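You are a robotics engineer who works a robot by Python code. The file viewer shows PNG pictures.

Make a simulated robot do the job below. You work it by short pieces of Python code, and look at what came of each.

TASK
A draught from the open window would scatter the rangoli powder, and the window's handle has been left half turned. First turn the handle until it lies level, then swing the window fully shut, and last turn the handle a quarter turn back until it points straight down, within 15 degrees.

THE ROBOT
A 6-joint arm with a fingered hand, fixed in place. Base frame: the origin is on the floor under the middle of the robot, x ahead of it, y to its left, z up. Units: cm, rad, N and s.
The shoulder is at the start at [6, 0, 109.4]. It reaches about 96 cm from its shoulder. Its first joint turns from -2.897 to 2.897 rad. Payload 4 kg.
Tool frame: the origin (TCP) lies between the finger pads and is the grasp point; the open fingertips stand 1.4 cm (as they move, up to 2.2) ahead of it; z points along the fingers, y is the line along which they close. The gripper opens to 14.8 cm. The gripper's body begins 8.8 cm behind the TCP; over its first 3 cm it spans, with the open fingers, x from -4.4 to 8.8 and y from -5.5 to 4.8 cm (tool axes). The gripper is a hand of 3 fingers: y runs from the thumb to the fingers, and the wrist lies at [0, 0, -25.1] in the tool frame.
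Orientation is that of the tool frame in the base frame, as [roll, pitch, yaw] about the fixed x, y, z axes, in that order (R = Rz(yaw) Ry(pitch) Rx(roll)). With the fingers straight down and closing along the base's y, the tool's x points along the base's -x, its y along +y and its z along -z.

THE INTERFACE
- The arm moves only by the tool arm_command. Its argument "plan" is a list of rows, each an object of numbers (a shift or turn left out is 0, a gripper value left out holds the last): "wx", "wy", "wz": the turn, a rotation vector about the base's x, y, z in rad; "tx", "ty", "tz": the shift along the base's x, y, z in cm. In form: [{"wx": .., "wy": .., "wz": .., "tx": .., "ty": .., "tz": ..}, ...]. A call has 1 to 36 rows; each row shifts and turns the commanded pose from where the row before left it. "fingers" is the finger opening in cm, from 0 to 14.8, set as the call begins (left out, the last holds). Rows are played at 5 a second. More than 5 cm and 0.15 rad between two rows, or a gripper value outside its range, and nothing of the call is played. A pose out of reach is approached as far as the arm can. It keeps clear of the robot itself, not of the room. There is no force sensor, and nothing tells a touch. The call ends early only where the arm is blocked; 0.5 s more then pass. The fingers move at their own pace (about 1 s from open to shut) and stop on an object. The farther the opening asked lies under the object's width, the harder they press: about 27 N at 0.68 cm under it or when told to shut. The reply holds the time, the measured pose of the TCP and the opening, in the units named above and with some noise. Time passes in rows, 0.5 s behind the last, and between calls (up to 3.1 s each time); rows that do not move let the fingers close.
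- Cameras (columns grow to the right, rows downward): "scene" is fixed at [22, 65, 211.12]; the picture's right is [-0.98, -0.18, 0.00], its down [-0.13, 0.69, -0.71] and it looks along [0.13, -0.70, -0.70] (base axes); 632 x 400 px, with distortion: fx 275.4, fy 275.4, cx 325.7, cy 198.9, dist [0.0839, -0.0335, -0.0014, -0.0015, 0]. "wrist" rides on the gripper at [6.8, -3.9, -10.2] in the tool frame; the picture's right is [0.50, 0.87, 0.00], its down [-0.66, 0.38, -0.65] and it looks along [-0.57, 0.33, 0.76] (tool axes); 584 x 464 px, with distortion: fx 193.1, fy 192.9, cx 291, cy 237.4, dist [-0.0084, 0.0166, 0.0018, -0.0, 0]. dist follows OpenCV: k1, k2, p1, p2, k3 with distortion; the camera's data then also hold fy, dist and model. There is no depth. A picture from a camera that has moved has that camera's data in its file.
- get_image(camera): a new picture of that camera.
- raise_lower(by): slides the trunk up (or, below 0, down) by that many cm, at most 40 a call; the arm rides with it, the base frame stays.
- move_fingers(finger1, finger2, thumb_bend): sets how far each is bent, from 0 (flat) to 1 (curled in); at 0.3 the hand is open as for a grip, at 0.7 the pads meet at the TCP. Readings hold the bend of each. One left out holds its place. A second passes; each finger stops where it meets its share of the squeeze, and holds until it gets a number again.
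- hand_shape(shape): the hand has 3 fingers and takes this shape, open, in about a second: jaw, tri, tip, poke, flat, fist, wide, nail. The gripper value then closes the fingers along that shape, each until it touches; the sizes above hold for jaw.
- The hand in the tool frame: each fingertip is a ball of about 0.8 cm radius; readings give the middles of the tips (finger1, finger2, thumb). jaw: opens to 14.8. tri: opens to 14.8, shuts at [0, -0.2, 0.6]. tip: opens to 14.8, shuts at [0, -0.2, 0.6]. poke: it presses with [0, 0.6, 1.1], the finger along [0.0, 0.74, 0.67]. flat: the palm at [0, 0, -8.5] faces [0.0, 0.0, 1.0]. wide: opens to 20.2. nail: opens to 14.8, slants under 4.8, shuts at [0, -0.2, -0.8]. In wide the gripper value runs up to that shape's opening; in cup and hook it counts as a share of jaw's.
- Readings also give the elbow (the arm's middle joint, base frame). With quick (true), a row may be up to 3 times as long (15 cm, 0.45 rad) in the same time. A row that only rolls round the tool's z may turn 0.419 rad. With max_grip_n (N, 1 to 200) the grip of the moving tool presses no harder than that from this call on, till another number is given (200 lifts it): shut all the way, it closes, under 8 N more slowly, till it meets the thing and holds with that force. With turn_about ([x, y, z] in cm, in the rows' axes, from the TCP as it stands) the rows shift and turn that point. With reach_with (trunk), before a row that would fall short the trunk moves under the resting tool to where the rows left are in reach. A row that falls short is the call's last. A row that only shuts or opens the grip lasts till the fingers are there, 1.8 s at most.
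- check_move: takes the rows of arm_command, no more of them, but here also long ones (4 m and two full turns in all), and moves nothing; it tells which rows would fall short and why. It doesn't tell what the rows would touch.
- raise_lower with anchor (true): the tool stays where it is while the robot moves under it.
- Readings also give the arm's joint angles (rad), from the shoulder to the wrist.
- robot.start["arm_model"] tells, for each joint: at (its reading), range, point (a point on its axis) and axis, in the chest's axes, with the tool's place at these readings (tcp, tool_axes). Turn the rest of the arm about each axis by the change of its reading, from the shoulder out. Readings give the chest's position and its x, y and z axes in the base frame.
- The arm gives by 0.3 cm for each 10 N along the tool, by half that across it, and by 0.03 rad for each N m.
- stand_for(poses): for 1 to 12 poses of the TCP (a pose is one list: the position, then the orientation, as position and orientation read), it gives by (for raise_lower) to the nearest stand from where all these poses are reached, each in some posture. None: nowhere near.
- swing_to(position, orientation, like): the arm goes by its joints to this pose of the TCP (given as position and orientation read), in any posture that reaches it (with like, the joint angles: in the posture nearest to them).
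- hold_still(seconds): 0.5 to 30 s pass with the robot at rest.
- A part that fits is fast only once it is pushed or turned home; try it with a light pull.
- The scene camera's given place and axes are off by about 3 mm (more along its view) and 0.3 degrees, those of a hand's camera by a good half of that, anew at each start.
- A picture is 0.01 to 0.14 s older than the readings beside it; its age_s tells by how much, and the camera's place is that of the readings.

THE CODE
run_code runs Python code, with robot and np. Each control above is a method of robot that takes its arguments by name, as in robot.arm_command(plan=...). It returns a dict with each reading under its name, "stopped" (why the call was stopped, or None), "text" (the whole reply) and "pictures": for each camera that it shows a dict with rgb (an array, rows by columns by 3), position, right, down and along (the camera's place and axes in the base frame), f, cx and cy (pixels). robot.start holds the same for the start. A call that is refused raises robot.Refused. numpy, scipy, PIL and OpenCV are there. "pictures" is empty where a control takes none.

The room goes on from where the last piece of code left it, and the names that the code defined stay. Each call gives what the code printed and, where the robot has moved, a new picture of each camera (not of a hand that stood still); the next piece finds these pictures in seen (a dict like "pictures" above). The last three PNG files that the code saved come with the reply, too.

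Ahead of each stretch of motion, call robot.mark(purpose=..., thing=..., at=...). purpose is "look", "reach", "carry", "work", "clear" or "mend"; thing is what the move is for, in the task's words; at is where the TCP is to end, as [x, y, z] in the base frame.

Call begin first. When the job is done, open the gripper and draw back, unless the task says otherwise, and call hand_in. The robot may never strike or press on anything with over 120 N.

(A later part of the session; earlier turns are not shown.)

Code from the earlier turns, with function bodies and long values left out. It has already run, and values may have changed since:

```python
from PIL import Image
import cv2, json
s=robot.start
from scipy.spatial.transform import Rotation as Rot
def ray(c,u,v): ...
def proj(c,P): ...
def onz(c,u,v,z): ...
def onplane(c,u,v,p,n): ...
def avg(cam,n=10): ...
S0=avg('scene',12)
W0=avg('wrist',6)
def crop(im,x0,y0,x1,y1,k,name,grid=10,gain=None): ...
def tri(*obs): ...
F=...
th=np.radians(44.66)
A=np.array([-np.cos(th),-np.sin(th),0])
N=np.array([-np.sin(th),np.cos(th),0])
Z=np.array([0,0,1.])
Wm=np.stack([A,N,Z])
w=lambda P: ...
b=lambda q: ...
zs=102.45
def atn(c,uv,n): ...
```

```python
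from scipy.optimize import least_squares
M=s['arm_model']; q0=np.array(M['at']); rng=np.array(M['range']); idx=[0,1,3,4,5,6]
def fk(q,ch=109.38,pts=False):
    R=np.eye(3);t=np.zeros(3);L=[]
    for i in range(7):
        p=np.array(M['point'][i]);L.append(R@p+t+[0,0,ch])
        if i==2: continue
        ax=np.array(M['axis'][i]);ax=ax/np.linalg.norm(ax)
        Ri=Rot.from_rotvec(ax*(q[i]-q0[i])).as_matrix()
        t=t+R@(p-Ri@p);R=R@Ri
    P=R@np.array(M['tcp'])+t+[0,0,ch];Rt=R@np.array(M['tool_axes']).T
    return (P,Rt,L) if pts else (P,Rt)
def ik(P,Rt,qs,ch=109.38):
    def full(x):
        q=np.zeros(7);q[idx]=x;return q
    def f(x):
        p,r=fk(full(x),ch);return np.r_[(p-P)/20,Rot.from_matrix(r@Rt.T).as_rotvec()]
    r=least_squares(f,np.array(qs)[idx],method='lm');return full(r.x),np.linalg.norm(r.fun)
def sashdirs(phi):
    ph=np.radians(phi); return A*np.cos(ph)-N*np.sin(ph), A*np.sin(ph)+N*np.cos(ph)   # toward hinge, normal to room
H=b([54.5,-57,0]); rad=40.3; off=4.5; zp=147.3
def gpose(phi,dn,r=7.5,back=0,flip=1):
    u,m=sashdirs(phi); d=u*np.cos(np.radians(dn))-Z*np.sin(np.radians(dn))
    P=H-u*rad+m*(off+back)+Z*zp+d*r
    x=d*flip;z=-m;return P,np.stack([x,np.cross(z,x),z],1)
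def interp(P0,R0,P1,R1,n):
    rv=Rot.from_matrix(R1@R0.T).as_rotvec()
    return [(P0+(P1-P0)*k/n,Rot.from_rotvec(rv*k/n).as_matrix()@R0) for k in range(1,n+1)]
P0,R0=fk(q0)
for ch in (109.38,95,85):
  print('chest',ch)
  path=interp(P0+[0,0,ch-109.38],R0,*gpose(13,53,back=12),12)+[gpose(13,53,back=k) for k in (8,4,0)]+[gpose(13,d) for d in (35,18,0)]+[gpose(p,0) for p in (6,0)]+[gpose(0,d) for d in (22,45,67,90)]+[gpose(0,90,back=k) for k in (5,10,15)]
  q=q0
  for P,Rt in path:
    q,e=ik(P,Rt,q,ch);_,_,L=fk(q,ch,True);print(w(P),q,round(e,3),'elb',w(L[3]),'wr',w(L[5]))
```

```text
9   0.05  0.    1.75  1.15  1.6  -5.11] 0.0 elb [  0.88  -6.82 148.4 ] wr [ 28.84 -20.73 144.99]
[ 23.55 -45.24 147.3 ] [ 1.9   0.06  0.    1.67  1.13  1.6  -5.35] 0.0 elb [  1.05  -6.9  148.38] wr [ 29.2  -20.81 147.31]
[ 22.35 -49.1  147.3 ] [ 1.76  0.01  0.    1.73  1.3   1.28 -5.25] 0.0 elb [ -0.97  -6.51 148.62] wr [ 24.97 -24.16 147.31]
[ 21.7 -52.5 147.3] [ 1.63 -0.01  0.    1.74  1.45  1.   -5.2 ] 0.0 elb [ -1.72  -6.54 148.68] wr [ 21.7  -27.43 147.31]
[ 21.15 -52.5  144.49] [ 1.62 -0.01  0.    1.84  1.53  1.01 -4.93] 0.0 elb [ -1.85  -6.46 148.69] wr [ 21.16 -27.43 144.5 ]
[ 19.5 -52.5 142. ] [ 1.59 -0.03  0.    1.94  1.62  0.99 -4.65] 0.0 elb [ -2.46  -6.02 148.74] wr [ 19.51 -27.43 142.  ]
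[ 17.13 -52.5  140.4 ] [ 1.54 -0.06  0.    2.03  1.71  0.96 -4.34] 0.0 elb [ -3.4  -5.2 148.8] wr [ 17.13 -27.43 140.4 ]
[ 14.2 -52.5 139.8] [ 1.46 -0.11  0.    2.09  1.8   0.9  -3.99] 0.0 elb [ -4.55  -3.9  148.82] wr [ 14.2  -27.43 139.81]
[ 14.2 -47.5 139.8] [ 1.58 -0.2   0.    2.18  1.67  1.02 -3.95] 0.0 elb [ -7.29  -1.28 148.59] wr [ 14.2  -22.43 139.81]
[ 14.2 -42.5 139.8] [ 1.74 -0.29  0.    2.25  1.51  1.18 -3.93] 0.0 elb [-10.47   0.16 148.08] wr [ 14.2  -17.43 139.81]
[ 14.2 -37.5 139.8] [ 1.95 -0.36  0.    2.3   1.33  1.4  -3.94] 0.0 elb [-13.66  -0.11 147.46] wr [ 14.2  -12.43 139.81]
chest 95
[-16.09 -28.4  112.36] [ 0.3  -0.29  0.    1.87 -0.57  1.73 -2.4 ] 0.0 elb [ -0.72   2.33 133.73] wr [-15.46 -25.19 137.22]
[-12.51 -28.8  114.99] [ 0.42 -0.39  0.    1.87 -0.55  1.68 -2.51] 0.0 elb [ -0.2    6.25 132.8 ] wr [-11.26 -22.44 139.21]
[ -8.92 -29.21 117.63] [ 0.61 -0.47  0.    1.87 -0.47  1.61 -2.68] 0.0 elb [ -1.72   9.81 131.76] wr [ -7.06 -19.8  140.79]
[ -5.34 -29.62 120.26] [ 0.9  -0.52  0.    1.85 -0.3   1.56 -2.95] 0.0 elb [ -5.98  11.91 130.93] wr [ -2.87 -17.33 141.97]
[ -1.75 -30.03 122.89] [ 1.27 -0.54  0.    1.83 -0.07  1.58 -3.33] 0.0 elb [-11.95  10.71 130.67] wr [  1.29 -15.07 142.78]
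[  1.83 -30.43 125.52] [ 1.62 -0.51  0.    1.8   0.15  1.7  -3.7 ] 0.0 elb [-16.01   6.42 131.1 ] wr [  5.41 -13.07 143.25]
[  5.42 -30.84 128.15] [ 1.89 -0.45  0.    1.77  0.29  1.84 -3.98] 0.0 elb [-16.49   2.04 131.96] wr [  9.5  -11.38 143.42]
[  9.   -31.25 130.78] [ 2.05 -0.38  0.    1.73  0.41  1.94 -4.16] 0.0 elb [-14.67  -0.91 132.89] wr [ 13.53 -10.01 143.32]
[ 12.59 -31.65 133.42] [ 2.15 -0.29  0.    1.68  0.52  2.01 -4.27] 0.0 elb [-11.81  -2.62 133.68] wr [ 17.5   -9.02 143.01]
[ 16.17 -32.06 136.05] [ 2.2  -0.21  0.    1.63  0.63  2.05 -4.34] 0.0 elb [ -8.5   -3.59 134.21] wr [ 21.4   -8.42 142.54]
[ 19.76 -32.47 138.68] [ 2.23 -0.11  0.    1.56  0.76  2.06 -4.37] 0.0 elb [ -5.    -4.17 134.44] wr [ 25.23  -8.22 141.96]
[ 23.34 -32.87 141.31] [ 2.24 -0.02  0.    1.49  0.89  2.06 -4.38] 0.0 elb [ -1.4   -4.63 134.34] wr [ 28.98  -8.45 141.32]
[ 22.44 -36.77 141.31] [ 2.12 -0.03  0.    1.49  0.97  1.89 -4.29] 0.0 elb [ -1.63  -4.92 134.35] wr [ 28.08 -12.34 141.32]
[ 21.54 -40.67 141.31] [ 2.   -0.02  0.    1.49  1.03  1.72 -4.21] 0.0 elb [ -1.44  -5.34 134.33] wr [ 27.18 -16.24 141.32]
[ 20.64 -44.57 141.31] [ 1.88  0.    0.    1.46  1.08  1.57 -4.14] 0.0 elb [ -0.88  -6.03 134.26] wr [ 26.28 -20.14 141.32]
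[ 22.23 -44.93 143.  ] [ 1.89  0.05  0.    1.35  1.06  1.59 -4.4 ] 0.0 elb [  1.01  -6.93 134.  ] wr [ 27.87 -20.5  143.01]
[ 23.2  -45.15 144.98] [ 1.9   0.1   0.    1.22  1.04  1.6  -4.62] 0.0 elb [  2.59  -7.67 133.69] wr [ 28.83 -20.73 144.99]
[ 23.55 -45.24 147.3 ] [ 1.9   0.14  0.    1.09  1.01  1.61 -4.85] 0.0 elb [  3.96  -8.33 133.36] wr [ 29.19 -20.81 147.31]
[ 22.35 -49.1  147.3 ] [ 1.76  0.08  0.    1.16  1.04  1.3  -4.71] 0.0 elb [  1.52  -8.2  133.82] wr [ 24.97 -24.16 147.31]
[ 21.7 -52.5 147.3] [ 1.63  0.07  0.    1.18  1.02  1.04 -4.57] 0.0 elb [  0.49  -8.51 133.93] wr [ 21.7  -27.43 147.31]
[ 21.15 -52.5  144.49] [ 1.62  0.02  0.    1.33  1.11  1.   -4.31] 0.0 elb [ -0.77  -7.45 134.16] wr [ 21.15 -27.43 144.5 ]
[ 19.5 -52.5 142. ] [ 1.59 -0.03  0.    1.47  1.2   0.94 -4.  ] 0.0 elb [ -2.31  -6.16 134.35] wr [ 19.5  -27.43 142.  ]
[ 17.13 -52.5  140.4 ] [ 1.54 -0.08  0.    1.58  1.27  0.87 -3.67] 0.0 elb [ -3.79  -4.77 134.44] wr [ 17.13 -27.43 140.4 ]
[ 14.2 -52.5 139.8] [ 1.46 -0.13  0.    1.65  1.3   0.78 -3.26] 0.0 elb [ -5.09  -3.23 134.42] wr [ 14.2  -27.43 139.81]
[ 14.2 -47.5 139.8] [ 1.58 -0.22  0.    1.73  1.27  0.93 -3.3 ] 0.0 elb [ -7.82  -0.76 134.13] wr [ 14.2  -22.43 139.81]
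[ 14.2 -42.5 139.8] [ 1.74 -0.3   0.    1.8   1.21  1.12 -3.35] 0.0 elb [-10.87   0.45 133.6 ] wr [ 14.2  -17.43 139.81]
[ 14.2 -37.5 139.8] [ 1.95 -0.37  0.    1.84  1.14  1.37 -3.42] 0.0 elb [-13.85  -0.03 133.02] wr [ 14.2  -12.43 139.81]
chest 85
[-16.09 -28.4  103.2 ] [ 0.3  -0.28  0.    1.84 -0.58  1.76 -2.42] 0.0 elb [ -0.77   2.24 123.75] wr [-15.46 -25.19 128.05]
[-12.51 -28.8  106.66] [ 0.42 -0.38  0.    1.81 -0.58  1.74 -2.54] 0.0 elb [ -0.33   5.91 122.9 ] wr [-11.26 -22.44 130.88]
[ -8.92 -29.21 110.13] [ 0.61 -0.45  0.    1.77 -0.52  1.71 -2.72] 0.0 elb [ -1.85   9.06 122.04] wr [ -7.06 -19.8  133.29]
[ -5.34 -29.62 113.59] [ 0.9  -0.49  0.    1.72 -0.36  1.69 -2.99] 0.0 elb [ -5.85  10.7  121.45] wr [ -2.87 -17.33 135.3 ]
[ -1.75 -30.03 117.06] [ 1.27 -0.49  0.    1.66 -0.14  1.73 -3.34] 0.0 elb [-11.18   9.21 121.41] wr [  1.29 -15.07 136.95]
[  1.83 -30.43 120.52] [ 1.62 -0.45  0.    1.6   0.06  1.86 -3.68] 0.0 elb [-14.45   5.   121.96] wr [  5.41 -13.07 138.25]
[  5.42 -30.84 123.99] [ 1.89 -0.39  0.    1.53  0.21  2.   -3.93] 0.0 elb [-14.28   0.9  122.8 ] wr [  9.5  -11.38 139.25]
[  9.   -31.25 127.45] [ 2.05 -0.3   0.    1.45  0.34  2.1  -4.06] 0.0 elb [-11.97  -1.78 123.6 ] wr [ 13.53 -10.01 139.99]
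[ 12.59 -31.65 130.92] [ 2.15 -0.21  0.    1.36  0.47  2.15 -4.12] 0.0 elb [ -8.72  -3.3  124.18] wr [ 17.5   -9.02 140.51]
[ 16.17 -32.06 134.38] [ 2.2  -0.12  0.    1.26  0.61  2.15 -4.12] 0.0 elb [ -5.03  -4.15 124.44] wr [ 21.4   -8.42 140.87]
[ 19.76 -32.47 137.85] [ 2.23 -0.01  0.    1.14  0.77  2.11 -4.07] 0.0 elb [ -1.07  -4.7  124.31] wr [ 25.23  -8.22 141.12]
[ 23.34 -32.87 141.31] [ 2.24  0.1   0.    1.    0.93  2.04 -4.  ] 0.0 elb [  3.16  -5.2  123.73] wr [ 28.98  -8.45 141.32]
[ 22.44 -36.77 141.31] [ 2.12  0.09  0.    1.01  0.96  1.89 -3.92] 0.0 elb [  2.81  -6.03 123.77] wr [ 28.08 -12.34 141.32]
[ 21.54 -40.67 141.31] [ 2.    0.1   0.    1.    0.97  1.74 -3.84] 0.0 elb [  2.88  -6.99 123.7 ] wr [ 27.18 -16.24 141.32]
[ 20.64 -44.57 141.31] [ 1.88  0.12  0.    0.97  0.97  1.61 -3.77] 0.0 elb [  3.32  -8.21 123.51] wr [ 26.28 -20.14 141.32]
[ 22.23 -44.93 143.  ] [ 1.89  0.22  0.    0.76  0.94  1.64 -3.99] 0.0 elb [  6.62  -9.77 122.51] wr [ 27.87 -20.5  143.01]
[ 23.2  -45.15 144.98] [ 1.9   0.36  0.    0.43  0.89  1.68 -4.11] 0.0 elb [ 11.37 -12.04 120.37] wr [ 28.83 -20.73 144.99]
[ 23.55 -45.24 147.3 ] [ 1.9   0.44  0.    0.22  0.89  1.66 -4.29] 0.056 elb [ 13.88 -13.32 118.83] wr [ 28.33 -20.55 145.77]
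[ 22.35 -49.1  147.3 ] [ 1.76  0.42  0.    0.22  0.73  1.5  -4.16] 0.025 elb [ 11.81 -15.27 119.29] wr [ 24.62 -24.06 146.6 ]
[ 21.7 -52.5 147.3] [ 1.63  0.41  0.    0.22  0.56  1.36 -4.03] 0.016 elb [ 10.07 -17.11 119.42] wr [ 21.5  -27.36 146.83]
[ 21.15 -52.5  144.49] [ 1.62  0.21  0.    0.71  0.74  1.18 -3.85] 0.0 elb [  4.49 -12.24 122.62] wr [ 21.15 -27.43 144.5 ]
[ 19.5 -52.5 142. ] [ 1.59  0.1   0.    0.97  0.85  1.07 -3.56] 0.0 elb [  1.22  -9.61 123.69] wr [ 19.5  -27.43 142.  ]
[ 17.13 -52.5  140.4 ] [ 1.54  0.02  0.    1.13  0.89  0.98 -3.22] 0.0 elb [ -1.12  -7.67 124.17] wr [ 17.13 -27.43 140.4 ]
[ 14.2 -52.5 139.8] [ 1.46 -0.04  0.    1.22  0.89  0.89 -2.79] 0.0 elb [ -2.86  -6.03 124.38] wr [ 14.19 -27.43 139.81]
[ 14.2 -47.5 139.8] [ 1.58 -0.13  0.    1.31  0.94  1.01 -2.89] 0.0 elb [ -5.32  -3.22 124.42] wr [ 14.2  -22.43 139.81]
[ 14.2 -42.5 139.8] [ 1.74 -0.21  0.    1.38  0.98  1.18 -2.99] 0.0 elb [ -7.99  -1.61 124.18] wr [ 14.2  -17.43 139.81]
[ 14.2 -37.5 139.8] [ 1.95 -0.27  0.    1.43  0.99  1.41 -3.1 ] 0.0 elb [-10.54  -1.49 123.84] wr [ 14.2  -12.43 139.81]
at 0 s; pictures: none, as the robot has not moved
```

```python
Pp,Rp=gpose(13,53,r=7,back=11,flip=-1)
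qp,e=ik(Pp,Rp,[2.2,0,0,1.9,1.0,2.0,-1.7]);print(qp,e)
q=qp
for P,Rt in [gpose(13,53,7,k,-1) for k in (8,4,0)]+[gpose(13,d,7,0,-1) for d in (35,18,0)]+[gpose(p,0,7,0,-1) for p in (6,0)]+[gpose(0,d,7,0,-1) for d in (22,45,67,90)]+[gpose(0,90,7,k,-1) for k in (5,10,15)]:
    q,e=ik(P,Rt,q);print(w(P),q,round(e,3))
print('joint path')
for t in np.linspace(0,1,11):
    P,Rt,L=fk(q0+(qp-q0)*t,pts=True);print(w(P),'z',w(Rt[:,2]),'wr',w(L[5]),'elb',L[3])
def rows_from(P,Rt,path):
    out=[]
    for P1,R1 in path:
        d=P1-P;rv=Rot.from_matrix(R1@Rt.T).as_rotvec()
        out.append(dict(tx=float(d[0]),ty=float(d[1]),tz=float(d[2]),wx=float(rv[0]),wy=float(rv[1]),wz=float(rv[2])));P,Rt=P1,R1
    return out
def stat(rows): return len(rows),max(np.linalg.norm([r['tx'],r['ty'],r['tz']]) for r in rows),max(np.linalg.norm([r['wx'],r['wy'],r['wz']]) for r in rows)
print('total turn',np.linalg.norm(Rot.from_matrix(Rp@R0.T).as_rotvec()))
q=q0
for P,Rt in interp(P0,R0,Pp,Rp,12):
    q,e=ik(P,Rt,q);_,_,L=fk(q,pts=True);print(w(P),q,round(e,3),'z',w(Rt[:,2]),'wr',w(L[5]),'elb',L[3])
```

```text
[ 2.21 -0.03  0.    1.95  0.88  2.01 -1.66] 8.39409680824921e-16
[ 22.15 -36.7  141.71] [ 2.12 -0.03  0.    1.95  0.97  1.89 -1.6 ] 0.0
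[ 21.25 -40.6  141.71] [ 2.   -0.03  0.    1.94  1.09  1.73 -1.53] 0.0
[ 20.35 -44.5  141.71] [ 1.88 -0.01  0.    1.92  1.19  1.59 -1.47] 0.0
[ 21.83 -44.84 143.28] [ 1.89  0.02  0.    1.84  1.17  1.6  -1.73] 0.0
[ 22.73 -45.05 145.14] [ 1.9   0.04  0.    1.76  1.15  1.6  -1.96] 0.0
[ 23.07 -45.12 147.3 ] [ 1.9   0.04  0.    1.68  1.13  1.6  -2.21] 0.0
[ 21.85 -49.04 147.3 ] [ 1.76 -0.01  0.    1.74  1.31  1.27 -2.11] 0.0
[ 21.2 -52.5 147.3] [ 1.62 -0.02  0.    1.75  1.46  0.99 -2.05] 0.0
[ 20.69 -52.5  144.68] [ 1.61 -0.02  0.    1.84  1.53  0.99 -1.79] 0.0
[ 19.15 -52.5  142.35] [ 1.58 -0.04  0.    1.94  1.62  0.98 -1.49] 0.0
[ 16.94 -52.5  140.86] [ 1.53 -0.07  0.    2.02  1.7   0.95 -1.18] 0.0
[ 14.2 -52.5 140.3] [ 1.46 -0.11  0.    2.08  1.79  0.89 -0.82] 0.0
[ 14.2 -47.5 140.3] [ 1.58 -0.21  0.    2.17  1.66  1.01 -0.79] 0.0
[ 14.2 -42.5 140.3] [ 1.74 -0.29  0.    2.23  1.5   1.17 -0.76] 0.0
[ 14.2 -37.5 140.3] [ 1.95 -0.36  0.    2.28  1.32  1.4  -0.78] 0.0
joint path
[-19.68 -27.99 124.11] z [-0.  0. -1.] wr [-19.65 -28.   149.18] elb [  2.98   0.62 148.7 ]
[-18.06 -28.75 123.71] z [-0.13  0.09 -0.99] wr [-14.86 -31.1  148.46] elb [  3.69   0.98 148.74]
[-16.57 -29.98 123.92] z [-0.28  0.13 -0.95] wr [ -9.44 -33.21 147.74] elb [  4.4    1.1  148.77]
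[-14.82 -31.75 124.72] z [-0.45  0.1  -0.89] wr [ -3.6  -34.19 147.01] elb [  5.04   1.   148.8 ]
[-12.42 -33.96 126.06] z [-0.59 -0.   -0.81] wr [  2.42 -33.96 146.27] elb [  5.57   0.69 148.81]
[ -9.05 -36.33 127.9 ] z [-0.69 -0.15 -0.7 ] wr [  8.37 -32.5  145.52] elb [  5.92   0.24 148.82]
[ -4.5  -38.41 130.16] z [-0.74 -0.34 -0.58] wr [ 13.98 -29.83 144.77] elb [  6.07  -0.3  148.82]
[  1.26 -39.7  132.76] z [-0.71 -0.55 -0.45] wr [ 19.01 -26.03 144.01] elb [  6.    -0.86 148.82]
[  8.04 -39.65 135.62] z [-0.61 -0.74 -0.3 ] wr [ 23.23 -21.22 143.25] elb [  5.7   -1.38 148.8 ]
[ 15.42 -37.78 138.63] z [-0.44 -0.89 -0.15] wr [ 26.44 -15.59 142.49] elb [  5.21  -1.8  148.78]
[ 22.82 -33.78 141.71] z [-0.22 -0.97  0.  ] wr [ 28.47  -9.35 141.72] elb [  4.54  -2.06 148.74]
total turn 3.082541941695556
[-16.13 -28.47 125.58] [ 0.5  -0.24  0.    1.87 -0.37  1.78 -2.46] 0.0 z [-0.18  0.02 -0.98] wr [-11.61 -28.91 150.23] elb [  1.08   2.67 148.42]
[-12.59 -28.96 127.04] [ 0.81 -0.26  0.    1.88 -0.23  1.86 -2.62] 0.0 z [-0.35  0.   -0.93] wr [ -3.71 -28.98 150.49] elb [  1.48   4.76 148.27]
[ -9.05 -29.44 128.51] [ 1.11 -0.25  0.    1.89 -0.14  2.   -2.79] 0.0 z [-0.51 -0.05 -0.86] wr [  3.76 -28.24 150.02] elb [  3.35   5.42 148.35]
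[ -5.51 -29.92 129.98] [ 1.37 -0.21  0.    1.89 -0.09  2.16 -2.91] 0.0 z [-0.64 -0.13 -0.76] wr [ 10.55 -26.78 148.97] elb [  5.15   4.34 148.57]
[ -1.97 -30.4  131.44] [ 1.58 -0.15  0.    1.89 -0.07  2.31 -2.99] 0.0 z [-0.73 -0.23 -0.64] wr [ 16.43 -24.71 147.5 ] elb [  6.06   2.26 148.76]
[  1.57 -30.89 132.91] [ 1.75 -0.1   0.    1.89 -0.05  2.44 -3.  ] 0.0 z [-0.78 -0.35 -0.51] wr [ 21.25 -22.2  145.79] elb [  6.04   0.03 148.82]
[  5.12 -31.37 134.38] [ 1.88 -0.05  0.    1.89  0.    2.52 -2.94] 0.0 z [-0.79 -0.48 -0.39] wr [ 24.94 -19.46 144.06] elb [  5.46  -1.81 148.78]
[  8.66 -31.85 135.84] [ 1.99 -0.01  0.    1.9   0.1   2.55 -2.81] 0.0 z [-0.75 -0.6  -0.27] wr [ 27.48 -16.69 142.51] elb [  4.7   -3.04 148.69]
[ 12.2  -32.33 137.31] [ 2.07  0.01  0.    1.92  0.26  2.5  -2.6 ] 0.0 z [-0.67 -0.73 -0.16] wr [ 28.93 -14.11 141.35] elb [  4.07  -3.6  148.61]
[ 15.74 -32.81 138.78] [ 2.14  0.01  0.    1.93  0.46  2.39 -2.32] 0.0 z [-0.55 -0.83 -0.08] wr [ 29.44 -11.91 140.75] elb [  3.8   -3.54 148.61]
[ 19.28 -33.3  140.24] [ 2.18 -0.01  0.    1.95  0.68  2.22 -2.  ] 0.0 z [-0.4  -0.92 -0.02] wr [ 29.21 -10.28 140.84] elb [  3.97  -2.97 148.66]
[ 22.82 -33.78 141.71] [ 2.21 -0.03  0.    1.95  0.88  2.01 -1.66] 0.0 z [-0.22 -0.97  0.  ] wr [ 28.47  -9.35 141.72] elb [  4.54  -2.06 148.74]
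at 0 s; pictures: none, as the robot has not moved
```

```python
def pose(r): return np.array(r['position']),Rot.from_euler('xyz',r['orientation']).as_matrix()
Pc,Rc=pose(s)
n=28
def ease(t,a=0.15):
    v=1/(1-a)
    return v*t*t/(2*a) if t<a else (1-v*(1-t)**2/(2*a) if t>1-a else v*(t-a/2))
path=[];q=q0
for k in range(1,n+1):
    t=ease(k/n);_,Rt=fk(q0+(qp-q0)*t);P=Pc+(Pp-Pc)*t
    Rt=Rot.from_matrix(Rt).as_matrix()
    path.append((P,Rt));q,e=ik(P,Rt,q);_,_,L=fk(q,pts=True)
    pts=[w(P+Rt@np.array(v)) for v in ([7.1,4.1,.6],[-7.1,4.1,.6],[0,-8.2,.6],[6.8,-3.9,-10.2])]
    if k%2==0: print(w(P),q,round(e,3),'min n',round(min(p[1] for p in pts),1),'wr',w(L[5]),'elb',L[3])
rows=rows_from(Pc,Rc,path);print(stat(rows))
print(robot.check_move(plan=rows)['text'])
```

```text
[-18.85 -27.96 124.38] [ 0.27 -0.18  0.    1.85 -0.53  1.79 -2.34] 0.0 min n -33.4 wr [-18.27 -28.54 149.44] elb [  2.77   0.84 148.68]
[-16.29 -28.32 125.44] [ 0.44 -0.19  0.    1.83 -0.48  1.87 -2.38] 0.0 min n -32.5 wr [-13.8  -30.31 150.31] elb [  2.74   1.5  148.66]
[-12.73 -28.82 126.93] [ 0.69 -0.19  0.    1.8  -0.42  2.   -2.44] 0.0 min n -34.3 wr [ -7.07 -31.92 151.15] elb [  3.31   2.2  148.67]
[ -9.16 -29.31 128.41] [ 0.94 -0.17  0.    1.77 -0.38  2.13 -2.49] 0.0 min n -36.1 wr [ -0.05 -32.38 151.57] elb [  4.34   2.26 148.72]
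[ -5.58 -29.81 129.9 ] [ 1.18 -0.14  0.    1.74 -0.35  2.26 -2.53] 0.0 min n -37.6 wr [  6.88 -31.64 151.58] elb [  5.36   1.56 148.79]
[ -2.01 -30.31 131.38] [ 1.4  -0.1   0.    1.72 -0.33  2.38 -2.55] 0.0 min n -38.5 wr [ 13.33 -29.79 151.2 ] elb [  5.97   0.28 148.82]
[  1.56 -30.81 132.87] [ 1.59 -0.07  0.    1.7  -0.29  2.48 -2.54] 0.0 min n -39.0 wr [ 18.99 -26.99 150.49] elb [  6.01  -1.18 148.81]
[  5.14 -31.31 134.36] [ 1.76 -0.03  0.    1.7  -0.2   2.54 -2.47] 0.0 min n -39.0 wr [ 23.56 -23.53 149.47] elb [  5.58  -2.44 148.75]
[  8.71 -31.81 135.84] [ 1.9  -0.01  0.    1.72 -0.07  2.53 -2.35] 0.0 min n -38.7 wr [ 26.9  -19.76 148.19] elb [  4.93  -3.25 148.68]
[ 12.28 -32.31 137.33] [ 2.02  0.    0.    1.75  0.13  2.46 -2.18] 0.0 min n -38.1 wr [ 28.92 -16.08 146.72] elb [  4.35  -3.53 148.63]
[ 15.86 -32.81 138.81] [ 2.11  0.    0.    1.8   0.36  2.34 -1.99] 0.0 min n -37.4 wr [ 29.71 -12.88 145.09] elb [  4.05  -3.32 148.64]
[ 19.42 -33.3  140.29] [ 2.18 -0.01  0.    1.87  0.62  2.19 -1.81] 0.0 min n -36.7 wr [ 29.44 -10.53 143.38] elb [  4.14  -2.77 148.68]
[ 21.97 -33.66 141.36] [ 2.2  -0.03  0.    1.93  0.81  2.06 -1.69] 0.0 min n -36.2 wr [ 28.76  -9.54 142.13] elb [  4.42  -2.24 148.73]
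[ 22.82 -33.78 141.71] [ 2.21 -0.03  0.    1.95  0.88  2.01 -1.66] 0.0 min n -36.1 wr [ 28.47  -9.35 141.72] elb [  4.54  -2.06 148.74]
(28, np.float64(1.9508565623671081), np.float64(0.14027635125780294))
every row is in reach
fingertips at the last pose, as now bent (base frame): [[8.5, -39.6, 149.9], [4.0, -46.8, 138.5], [11.5, -34.9, 136.8]]
at 0 s; pictures: scene, wrist
```

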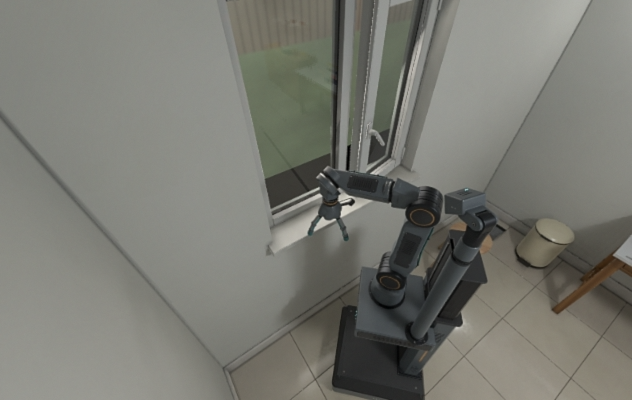

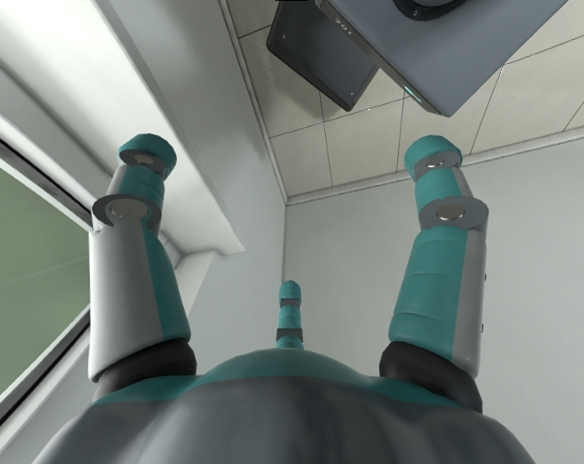

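```python
robot.mark(purpose='reach',thing="window's handle",at=[float(x) for x in Pp])
r=robot.arm_command(plan=rows,fingers=9.0);print(r['text'])
S1=avg('scene',8);W1=avg('wrist',6)
crop(W1['rgb'],0,0,584,464,2,'a.png',40)
crop(S1['rgb'],320,90,440,210,8,'b.png',10,(20,210))
```

```text
time: 6.2
position: [7.53, -39.96, 141.66]
orientation: [1.57, -0.925, 1.006]
width: 9.03
shape: jaw
bend: [0.46, 0.46, 0.45]
fingertips: [[4.61, 2.55, 0.59], [-4.61, 2.54, 0.54], [-0.04, -5.37, 0.53]]
joint angles: [2.206, -0.033, 0.0, 1.95, 0.883, 2.005, -1.658]
elbow: [4.67, -1.92, 148.56]
joints allow a turn about the tool's z of: [4.538, -1.222]
trunk travel left (down, up): [-52.5, 6.5]
chest position: [-0.05, -0.04, 109.38]
chest axes: [[1.0, 0.0, 0.0007], [0.0, 1.0, 0.0], [-0.0007, 0.0, 1.0]]
at 6 s; pictures: scene, wrist, a.png, b.png
```

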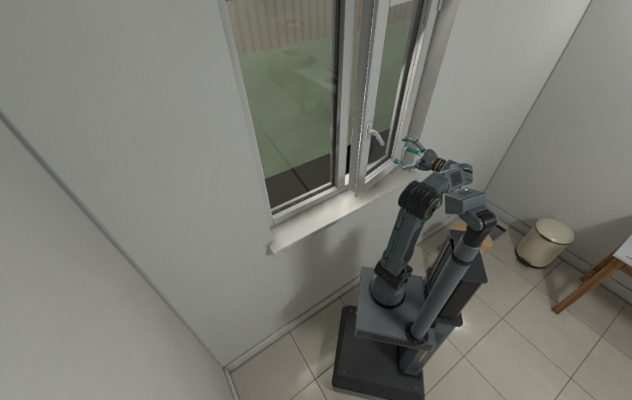

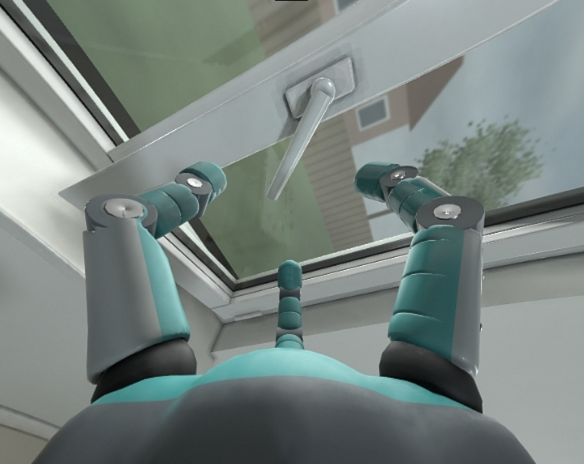

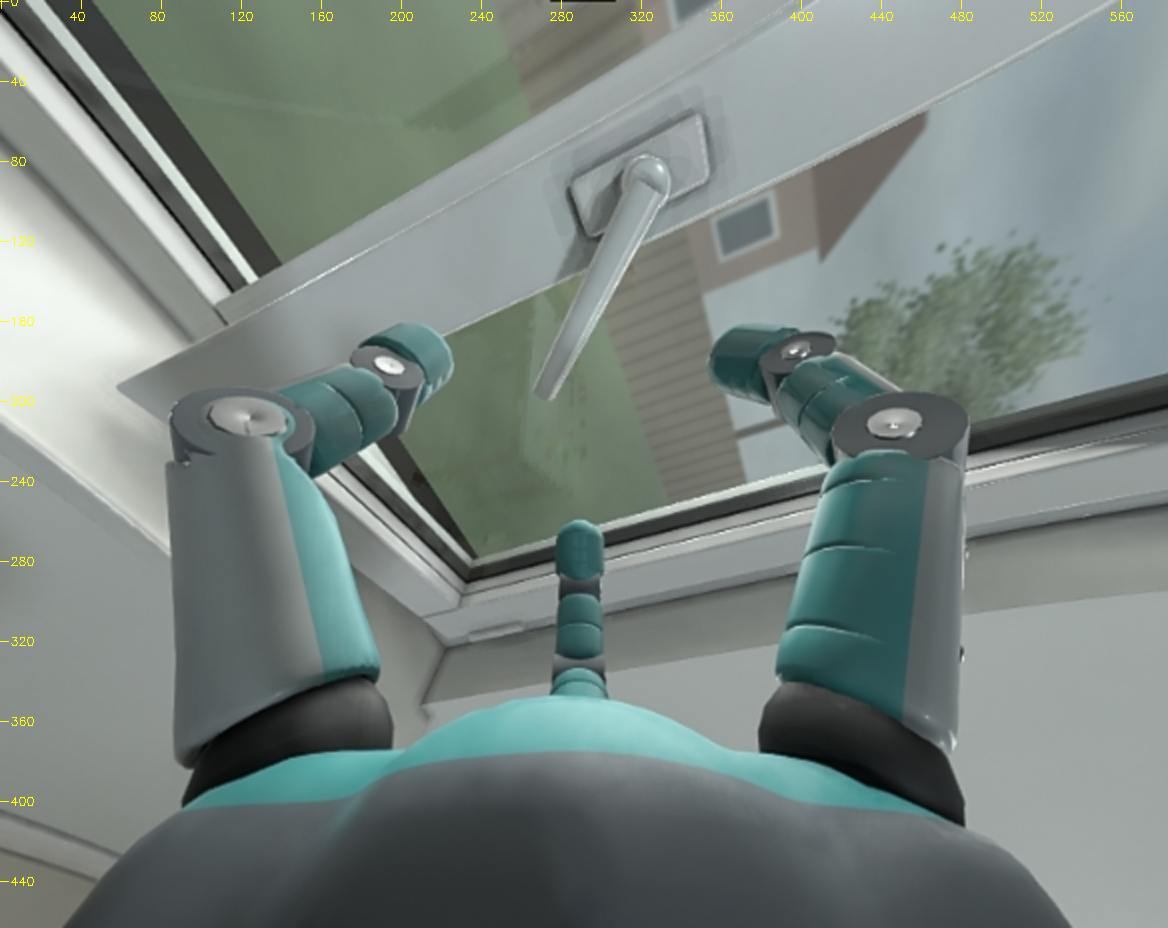

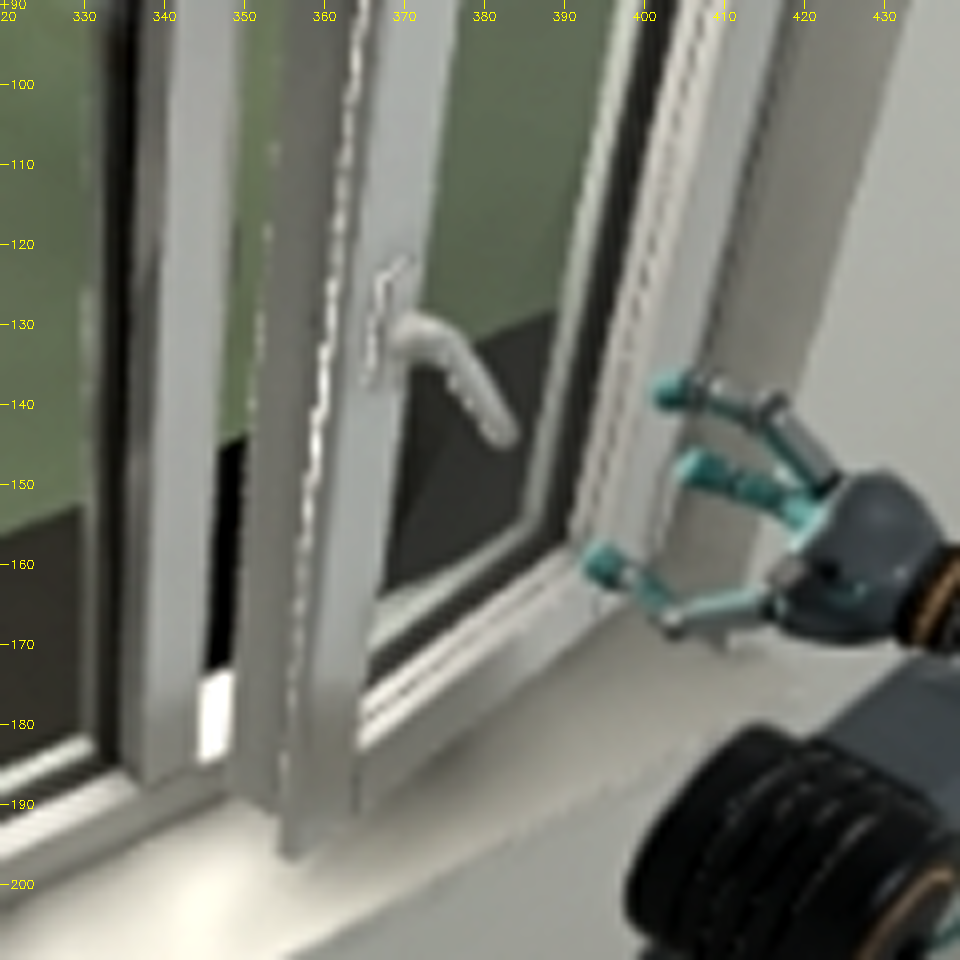

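```python
crop(W1['rgb'],250,45,370,210,7,'a.png',10,(60,220))
crop(W1['rgb'],190,260,300,370,9,'b.png',10,(40,220))
crop(S1['rgb'],358,115,392,152,28,'c.png',2,(30,210))
```

```text
at 6 s; pictures: a.png, b.png, c.png
```

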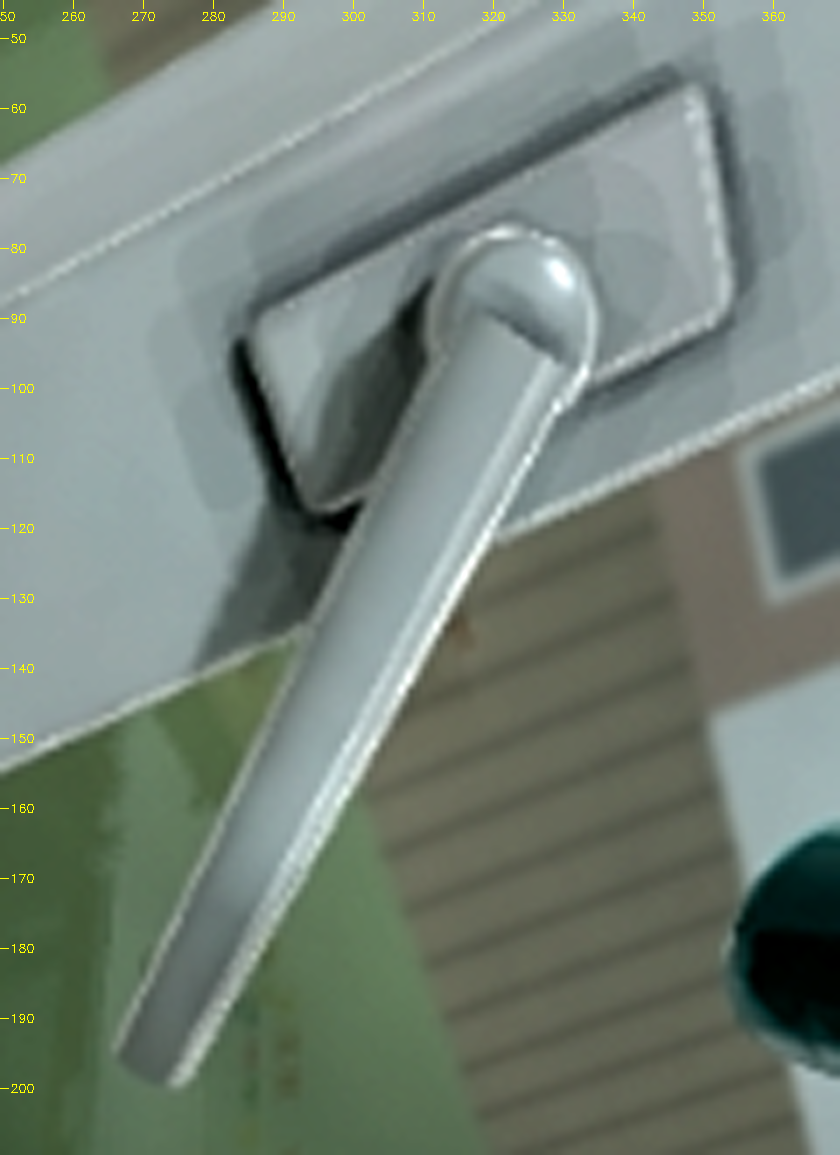

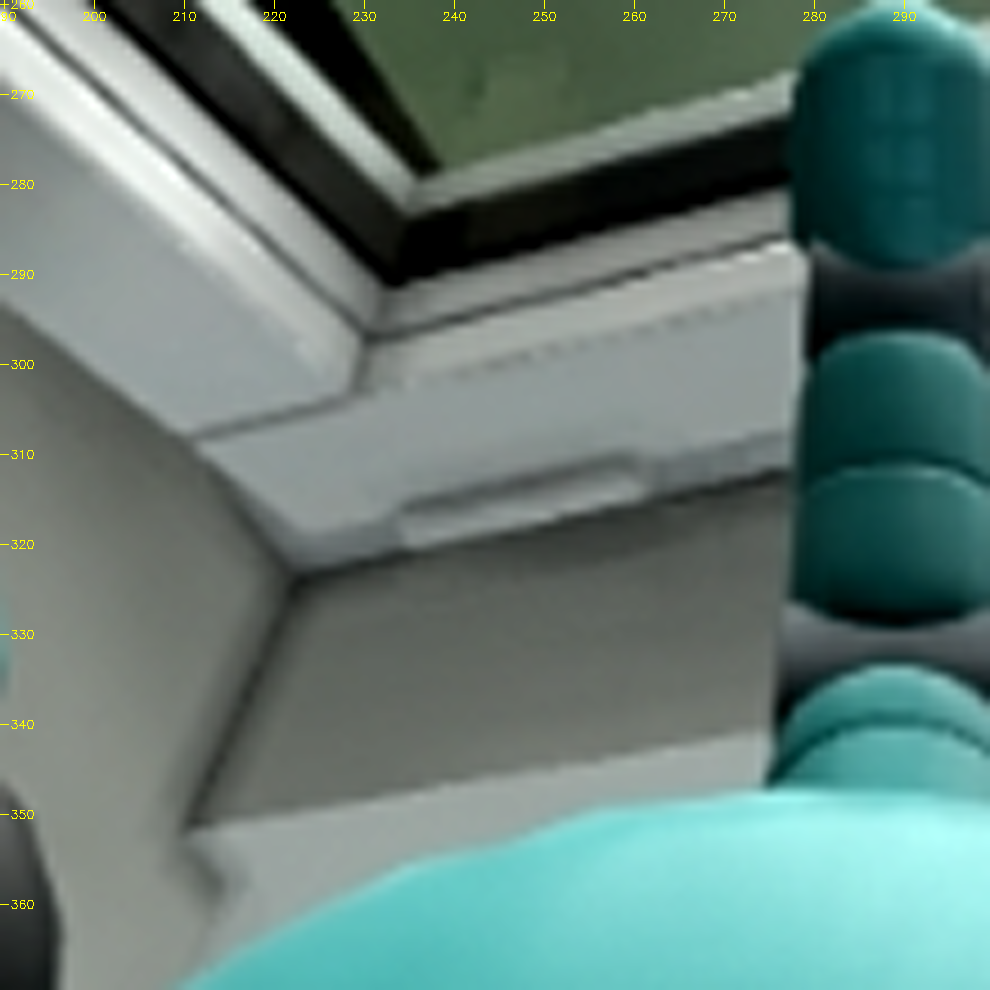

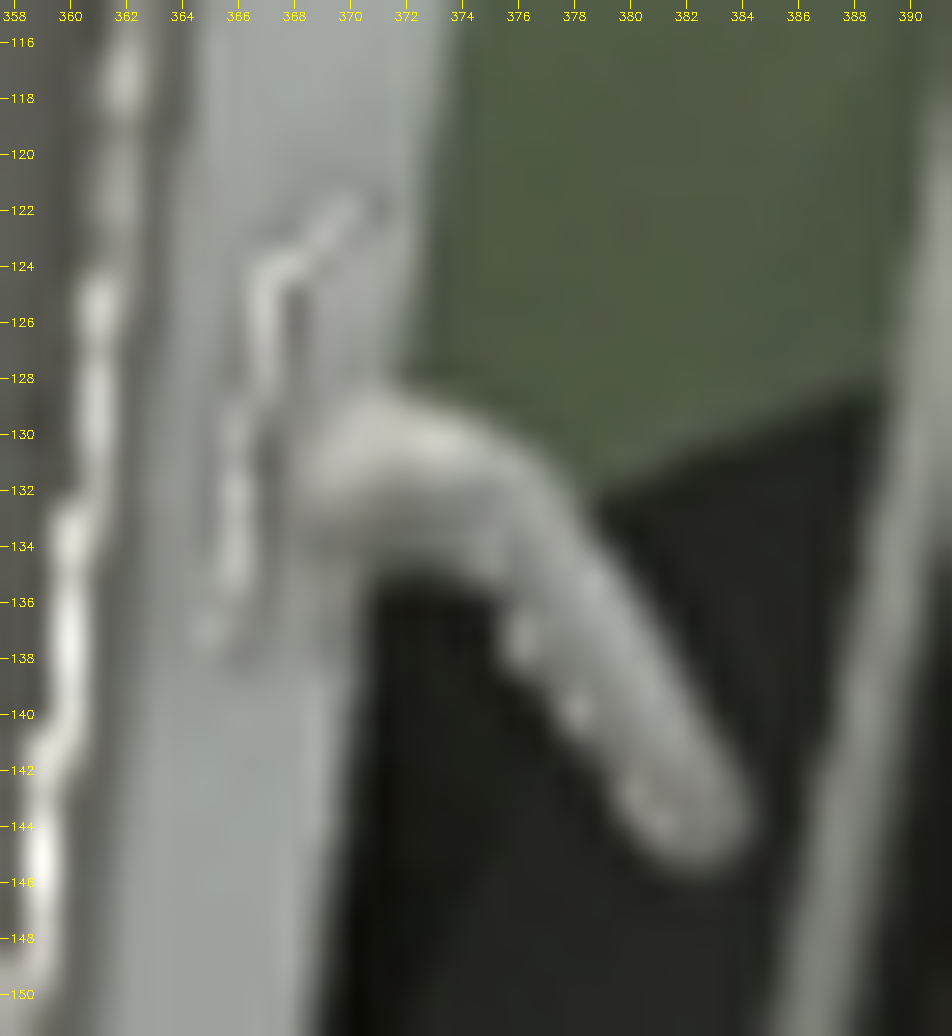

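```python
def T(nm,a,c):
    P,e=tri((S1,*a),(W1,*c));print(nm,w(P),e);return P
rTL=T('rose TL',(367,124),(349,56.5)); rBL=T('rose BL',(365,137.3),(285,89.5)); rTR=T('rose TR',(370.6,121.8),(354,89))
knee=T('knee',(374.3,132.3),(322.5,89.3)); tip=T('tip',(382.7,144),(271,198))
c1=T('sash BL',(355.3,196.5),(58.5,193)); c2=T('sash BR',(399.7,162.7),(222,319.5))
c3=T('inner corner',(394.3,159.7),(228.5,303.5)); T('gasket',(390.5,157.5),(233,291.3))
T('hinge top',(404.3,147),(261,312.8));T('hinge bot',(402,157.8),(234,318.6))
T('reveal',(411,171),(210.5,352));T('frame corner',(400.3,164.3),(221.5,324))
for z in (104,105,106):
    L=[w(onz(W1,*uv,z)) for uv in [(58.5,193),(80,209),(190,293),(210,308.5)]];d=L[-1]-L[0];print(z,np.array(L),np.degrees(np.arctan2(-d[1],d[0])))
print(w(W1['position']))
print('fingertips',proj(S1,[pose(r)[0]+pose(r)[1]@np.array(t) for t in r['fingertips']]))
print('fingertips',proj(W1,[pose(r)[0]+pose(r)[1]@np.array(t) for t in r['fingertips']]))
```

```text
rose TL [ 13.55 -47.98 150.45] [0.09, 0.09]
rose BL [ 13.44 -48.18 143.7 ] [0.26, 0.26]
rose TR [ 16.17 -48.63 150.4 ] [0.03, 0.03]
knee [ 15.44 -44.95 147.12] [0.27, 0.27]
tip [ 23.47 -46.25 137.55] [0.21, 0.21]
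sash BL [ 11.66 -47.97 107.91] [0.39, 0.39]
sash BR [ 48.01 -52.55 111.61] [0.66, 0.66]
inner corner [ 47.46 -56.7  111.78] [0.4, 0.4]
gasket [ 44.87 -57.77 114.06] [0.2, 0.2]
hinge top [ 54.25 -57.37 117.81] [0.39, 0.39]
hinge bot [ 49.28 -52.97 114.27] [0.69, 0.69]
reveal [ 49.   -44.76 110.99] [0.09, 0.09]
frame corner [ 52.29 -55.2  107.18] [0.44, 0.44]
104 [[ 11.05 -50.21 104.  ]
 [ 14.18 -50.78 104.  ]
 [ 40.61 -56.11 104.  ]
 [ 48.49 -57.74 104.  ]] 11.372436993179214
105 [[ 11.22 -49.52 105.  ]
 [ 14.28 -50.07 105.  ]
 [ 40.05 -55.28 105.  ]
 [ 47.74 -56.86 105.  ]] 11.372436993179196
106 [[ 11.4  -48.83 106.  ]
 [ 14.37 -49.37 106.  ]
 [ 39.5  -54.44 106.  ]
 [ 46.99 -55.99 106.  ]] 11.372436993179212
[ 18.07 -22.08 144.66]
fingertips [[402.74 139.97]
 [406.2  149.2 ]
 [394.5  160.25]]
fingertips [[366.81 181.92]
 [290.09 269.1 ]
 [213.19 183.62]]
at 6 s; pictures: none, as the robot has not moved
```

```python
from scipy.ndimage import map_coordinates,gaussian_filter
def edge(c,p,q,hw=2.5,n=30,mode='grad'):
    g=gaussian_filter(c['rgb'].astype(float).mean(2),0.6);p=np.array(p,float);q=np.array(q,float);d=(q-p)/np.linalg.norm(q-p);nn=np.array([-d[1],d[0]])
    o=np.arange(-hw,hw+.01,.1);pts=[]
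    prof=np.array([map_coordinates(g,((p+(q-p)*t)[:,None]+nn[:,None]*o)[::-1],order=3) for t in np.linspace(0,1,n)])
    G=np.gradient(prof,axis=1);m=G.mean(0);sg=np.sign(m[np.abs(m).argmax()])
    for t,gg in zip(np.linspace(0,1,n),G): pts.append(p+(q-p)*t+nn*o[(gg*sg).argmax()])
    return np.array(pts)
def hdir(c,pts):
    D=np.array([ray(c,*p) for p in pts])
    for i in range(3):
        nv=np.linalg.svd(D)[2][-1];e=np.abs(D@nv);D=D[e<=max(np.percentile(e,85),1e-4)]
    d=w(np.cross(nv,Z));d*=np.sign(d[0]);return round(np.degrees(np.arctan2(-d[1],d[0])),2)
for nm,c,p,q in [('S bottom',S1,(366,189),(396,165.5)),('S railtop',S1,(366,182),(392,160.8)),('S gasket',S1,(367,175.3),(389,158.3)),('S sill',S1,(280,249),(390,190.5)),('S fixed',S1,(275,213),(333,185.5)),('S fixed2',S1,(275,217),(333,188.5))]:
    print(nm,hdir(c,edge(c,p,q,2)))
for nm,p,q in [('W gasket',(168,232),(230,288.5)),('W bottom',(178,283),(208,307)),('W fixed',(20,28),(118,142)),('W fixed2',(5,45),(105,148))]:
    print(nm,hdir(W1,edge(W1,p,q,3)))
for z in (104,105,106,107): 
    P=w(onz(S1,355.3,196.5,z));Q=w(onz(S1,399.7,162.7,z));d=Q-P;print(z,P,Q,np.degrees(np.arctan2(-d[1],d[0])),np.linalg.norm(d))
def rect(c,O,e1,e2,r1,r2,k,name=None):
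    x=np.arange(r1[0],r1[1],1/k);y=np.arange(r2[1],r2[0],-1/k);X,Y=np.meshgrid(x,y)
    P=O+X[...,None]*e1+Y[...,None]*e2;uv=proj(c,P.reshape(-1,3)).reshape(*X.shape,2).astype(np.float32)
    im=cv2.remap(c['rgb'],uv[...,0],uv[...,1],cv2.INTER_CUBIC)
    for i in range(int(np.ceil(r1[0])),int(r1[1])+1):
        for j in range(int(np.ceil(r2[0])),int(r2[1])+1):
            cv2.circle(im,(int((i-r1[0])*k),int((r2[1]-j)*k)),3 if (i%5==0 and j%5==0) else 1,(255,0,0) if (i or j) else (255,255,0),-1)
    if name: Image.fromarray(im).save(name)
    return im
u,m=sashdirs(12.5)
rect(W1,knee,u,Z,(-6,14),(-14,6),45,'a.png');
rect(S1,knee,u,Z,(-6,14),(-14,6),45,'b.png');
```

```text
S bottom 12.57
S railtop 12.2
S gasket 12.22
S sill 0.2
S fixed 0.51
S fixed2 1.77
W gasket 11.85
W bottom 12.14
W fixed -0.02
W fixed2 3.77
104 [ 14.57 -51.47 104.  ] [ 57.06 -59.83 104.  ] 11.132321849708482 43.31154646154704
105 [ 13.86 -50.7  105.  ] [ 55.96 -58.98 105.  ] 11.132321849708473 42.90721910473646
106 [ 13.15 -49.93 106.  ] [ 54.85 -58.14 106.  ] 11.132321849708482 42.50289174792593
107 [ 12.44 -49.16 107.  ] [ 53.75 -57.29 107.  ] 11.13232184970848 42.09856439111537
at 6 s; pictures: a.png, b.png
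```

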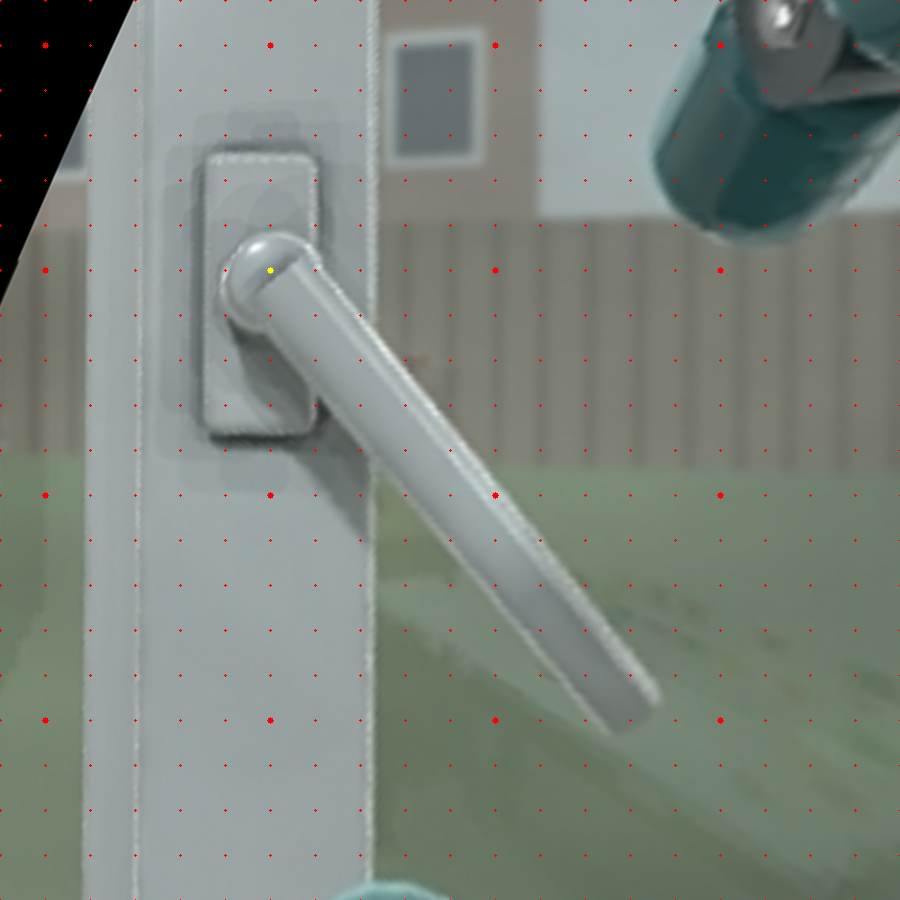

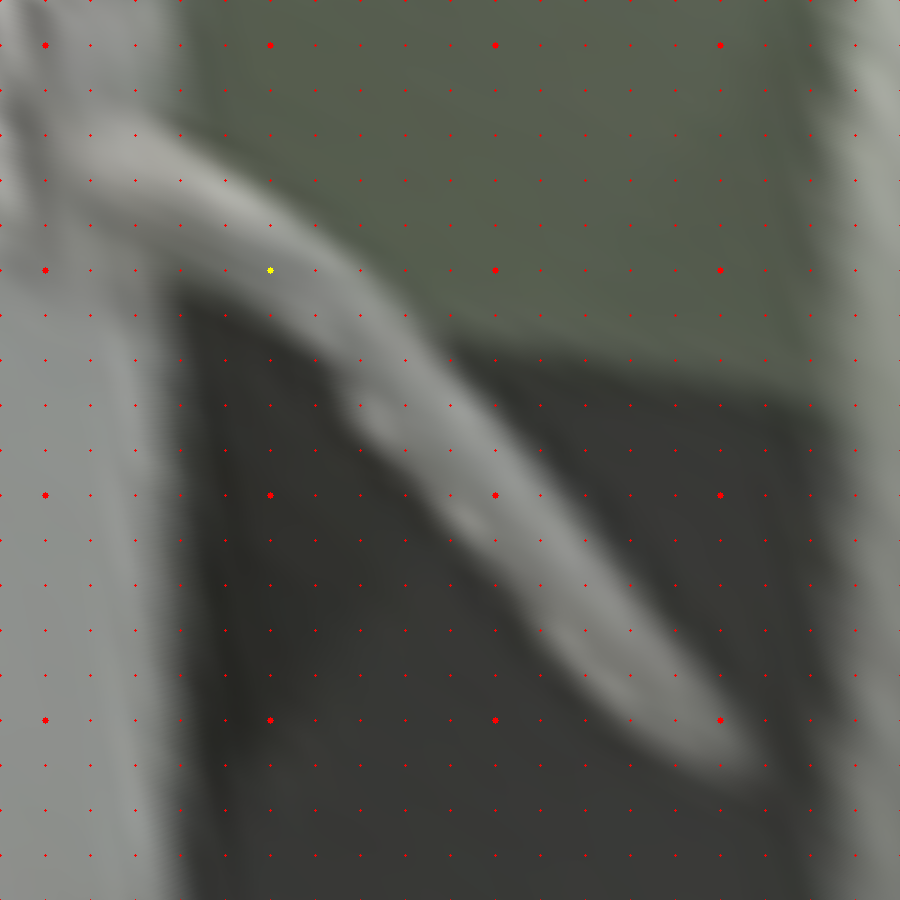

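```python
H=b([55,-57.7,0]);rad=41.3;off=4.4;zp=147.1;phi0=12.1;dn0=50.7
GY,GZ=-0.5,0.4   # where the lever's middle is to lie in the tool frame
def gp(phi,dn,back=0,r=7.2):
    P,Rt=gpose(phi,dn,r,back,-1);return P-Rt@np.array([0,GY,GZ]),Rt
Pc,Rc=pose(r)
P1,R1=gp(phi0,dn0,2.8)
path=interp(Pc,Rc,P1,R1,5)
robot.mark(purpose='reach',thing="window's handle",at=[float(x) for x in gp(phi0,dn0)[0]])
r=robot.arm_command(plan=rows_from(Pc,Rc,path),fingers=8.0);print(r['text'],P1)
S2=avg('scene',8);W2=avg('wrist',6)
crop(W2['rgb'],170,0,420,290,4,'a.png',10,(30,230))
crop(S2['rgb'],355,112,415,165,18,'b.png',5,(20,210))
```

```text
time: 8.0
position: [14.88, -45.24, 141.83]
orientation: [1.566, -0.886, 0.992]
width: 8.01
shape: jaw
bend: [0.48, 0.48, 0.48]
fingertips: [[4.24, 2.44, 0.57], [-4.22, 2.4, 0.62], [-0.02, -4.86, 0.49]]
joint angles: [1.934, -0.019, 0.0, 1.93, 1.157, 1.634, -1.522]
elbow: [5.11, -2.82, 148.83]
joints allow a turn about the tool's z of: [4.538, -1.396]
trunk travel left (down, up): [-52.5, 6.5]
chest position: [-0.05, -0.05, 109.38]
chest axes: [[1.0, 0.0, 0.0007], [0.0, 1.0, 0.0001], [-0.0007, -0.0001, 1.0]] [ 15.01 -45.13 141.85]
at 8 s; pictures: scene, wrist, a.png, b.png
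```

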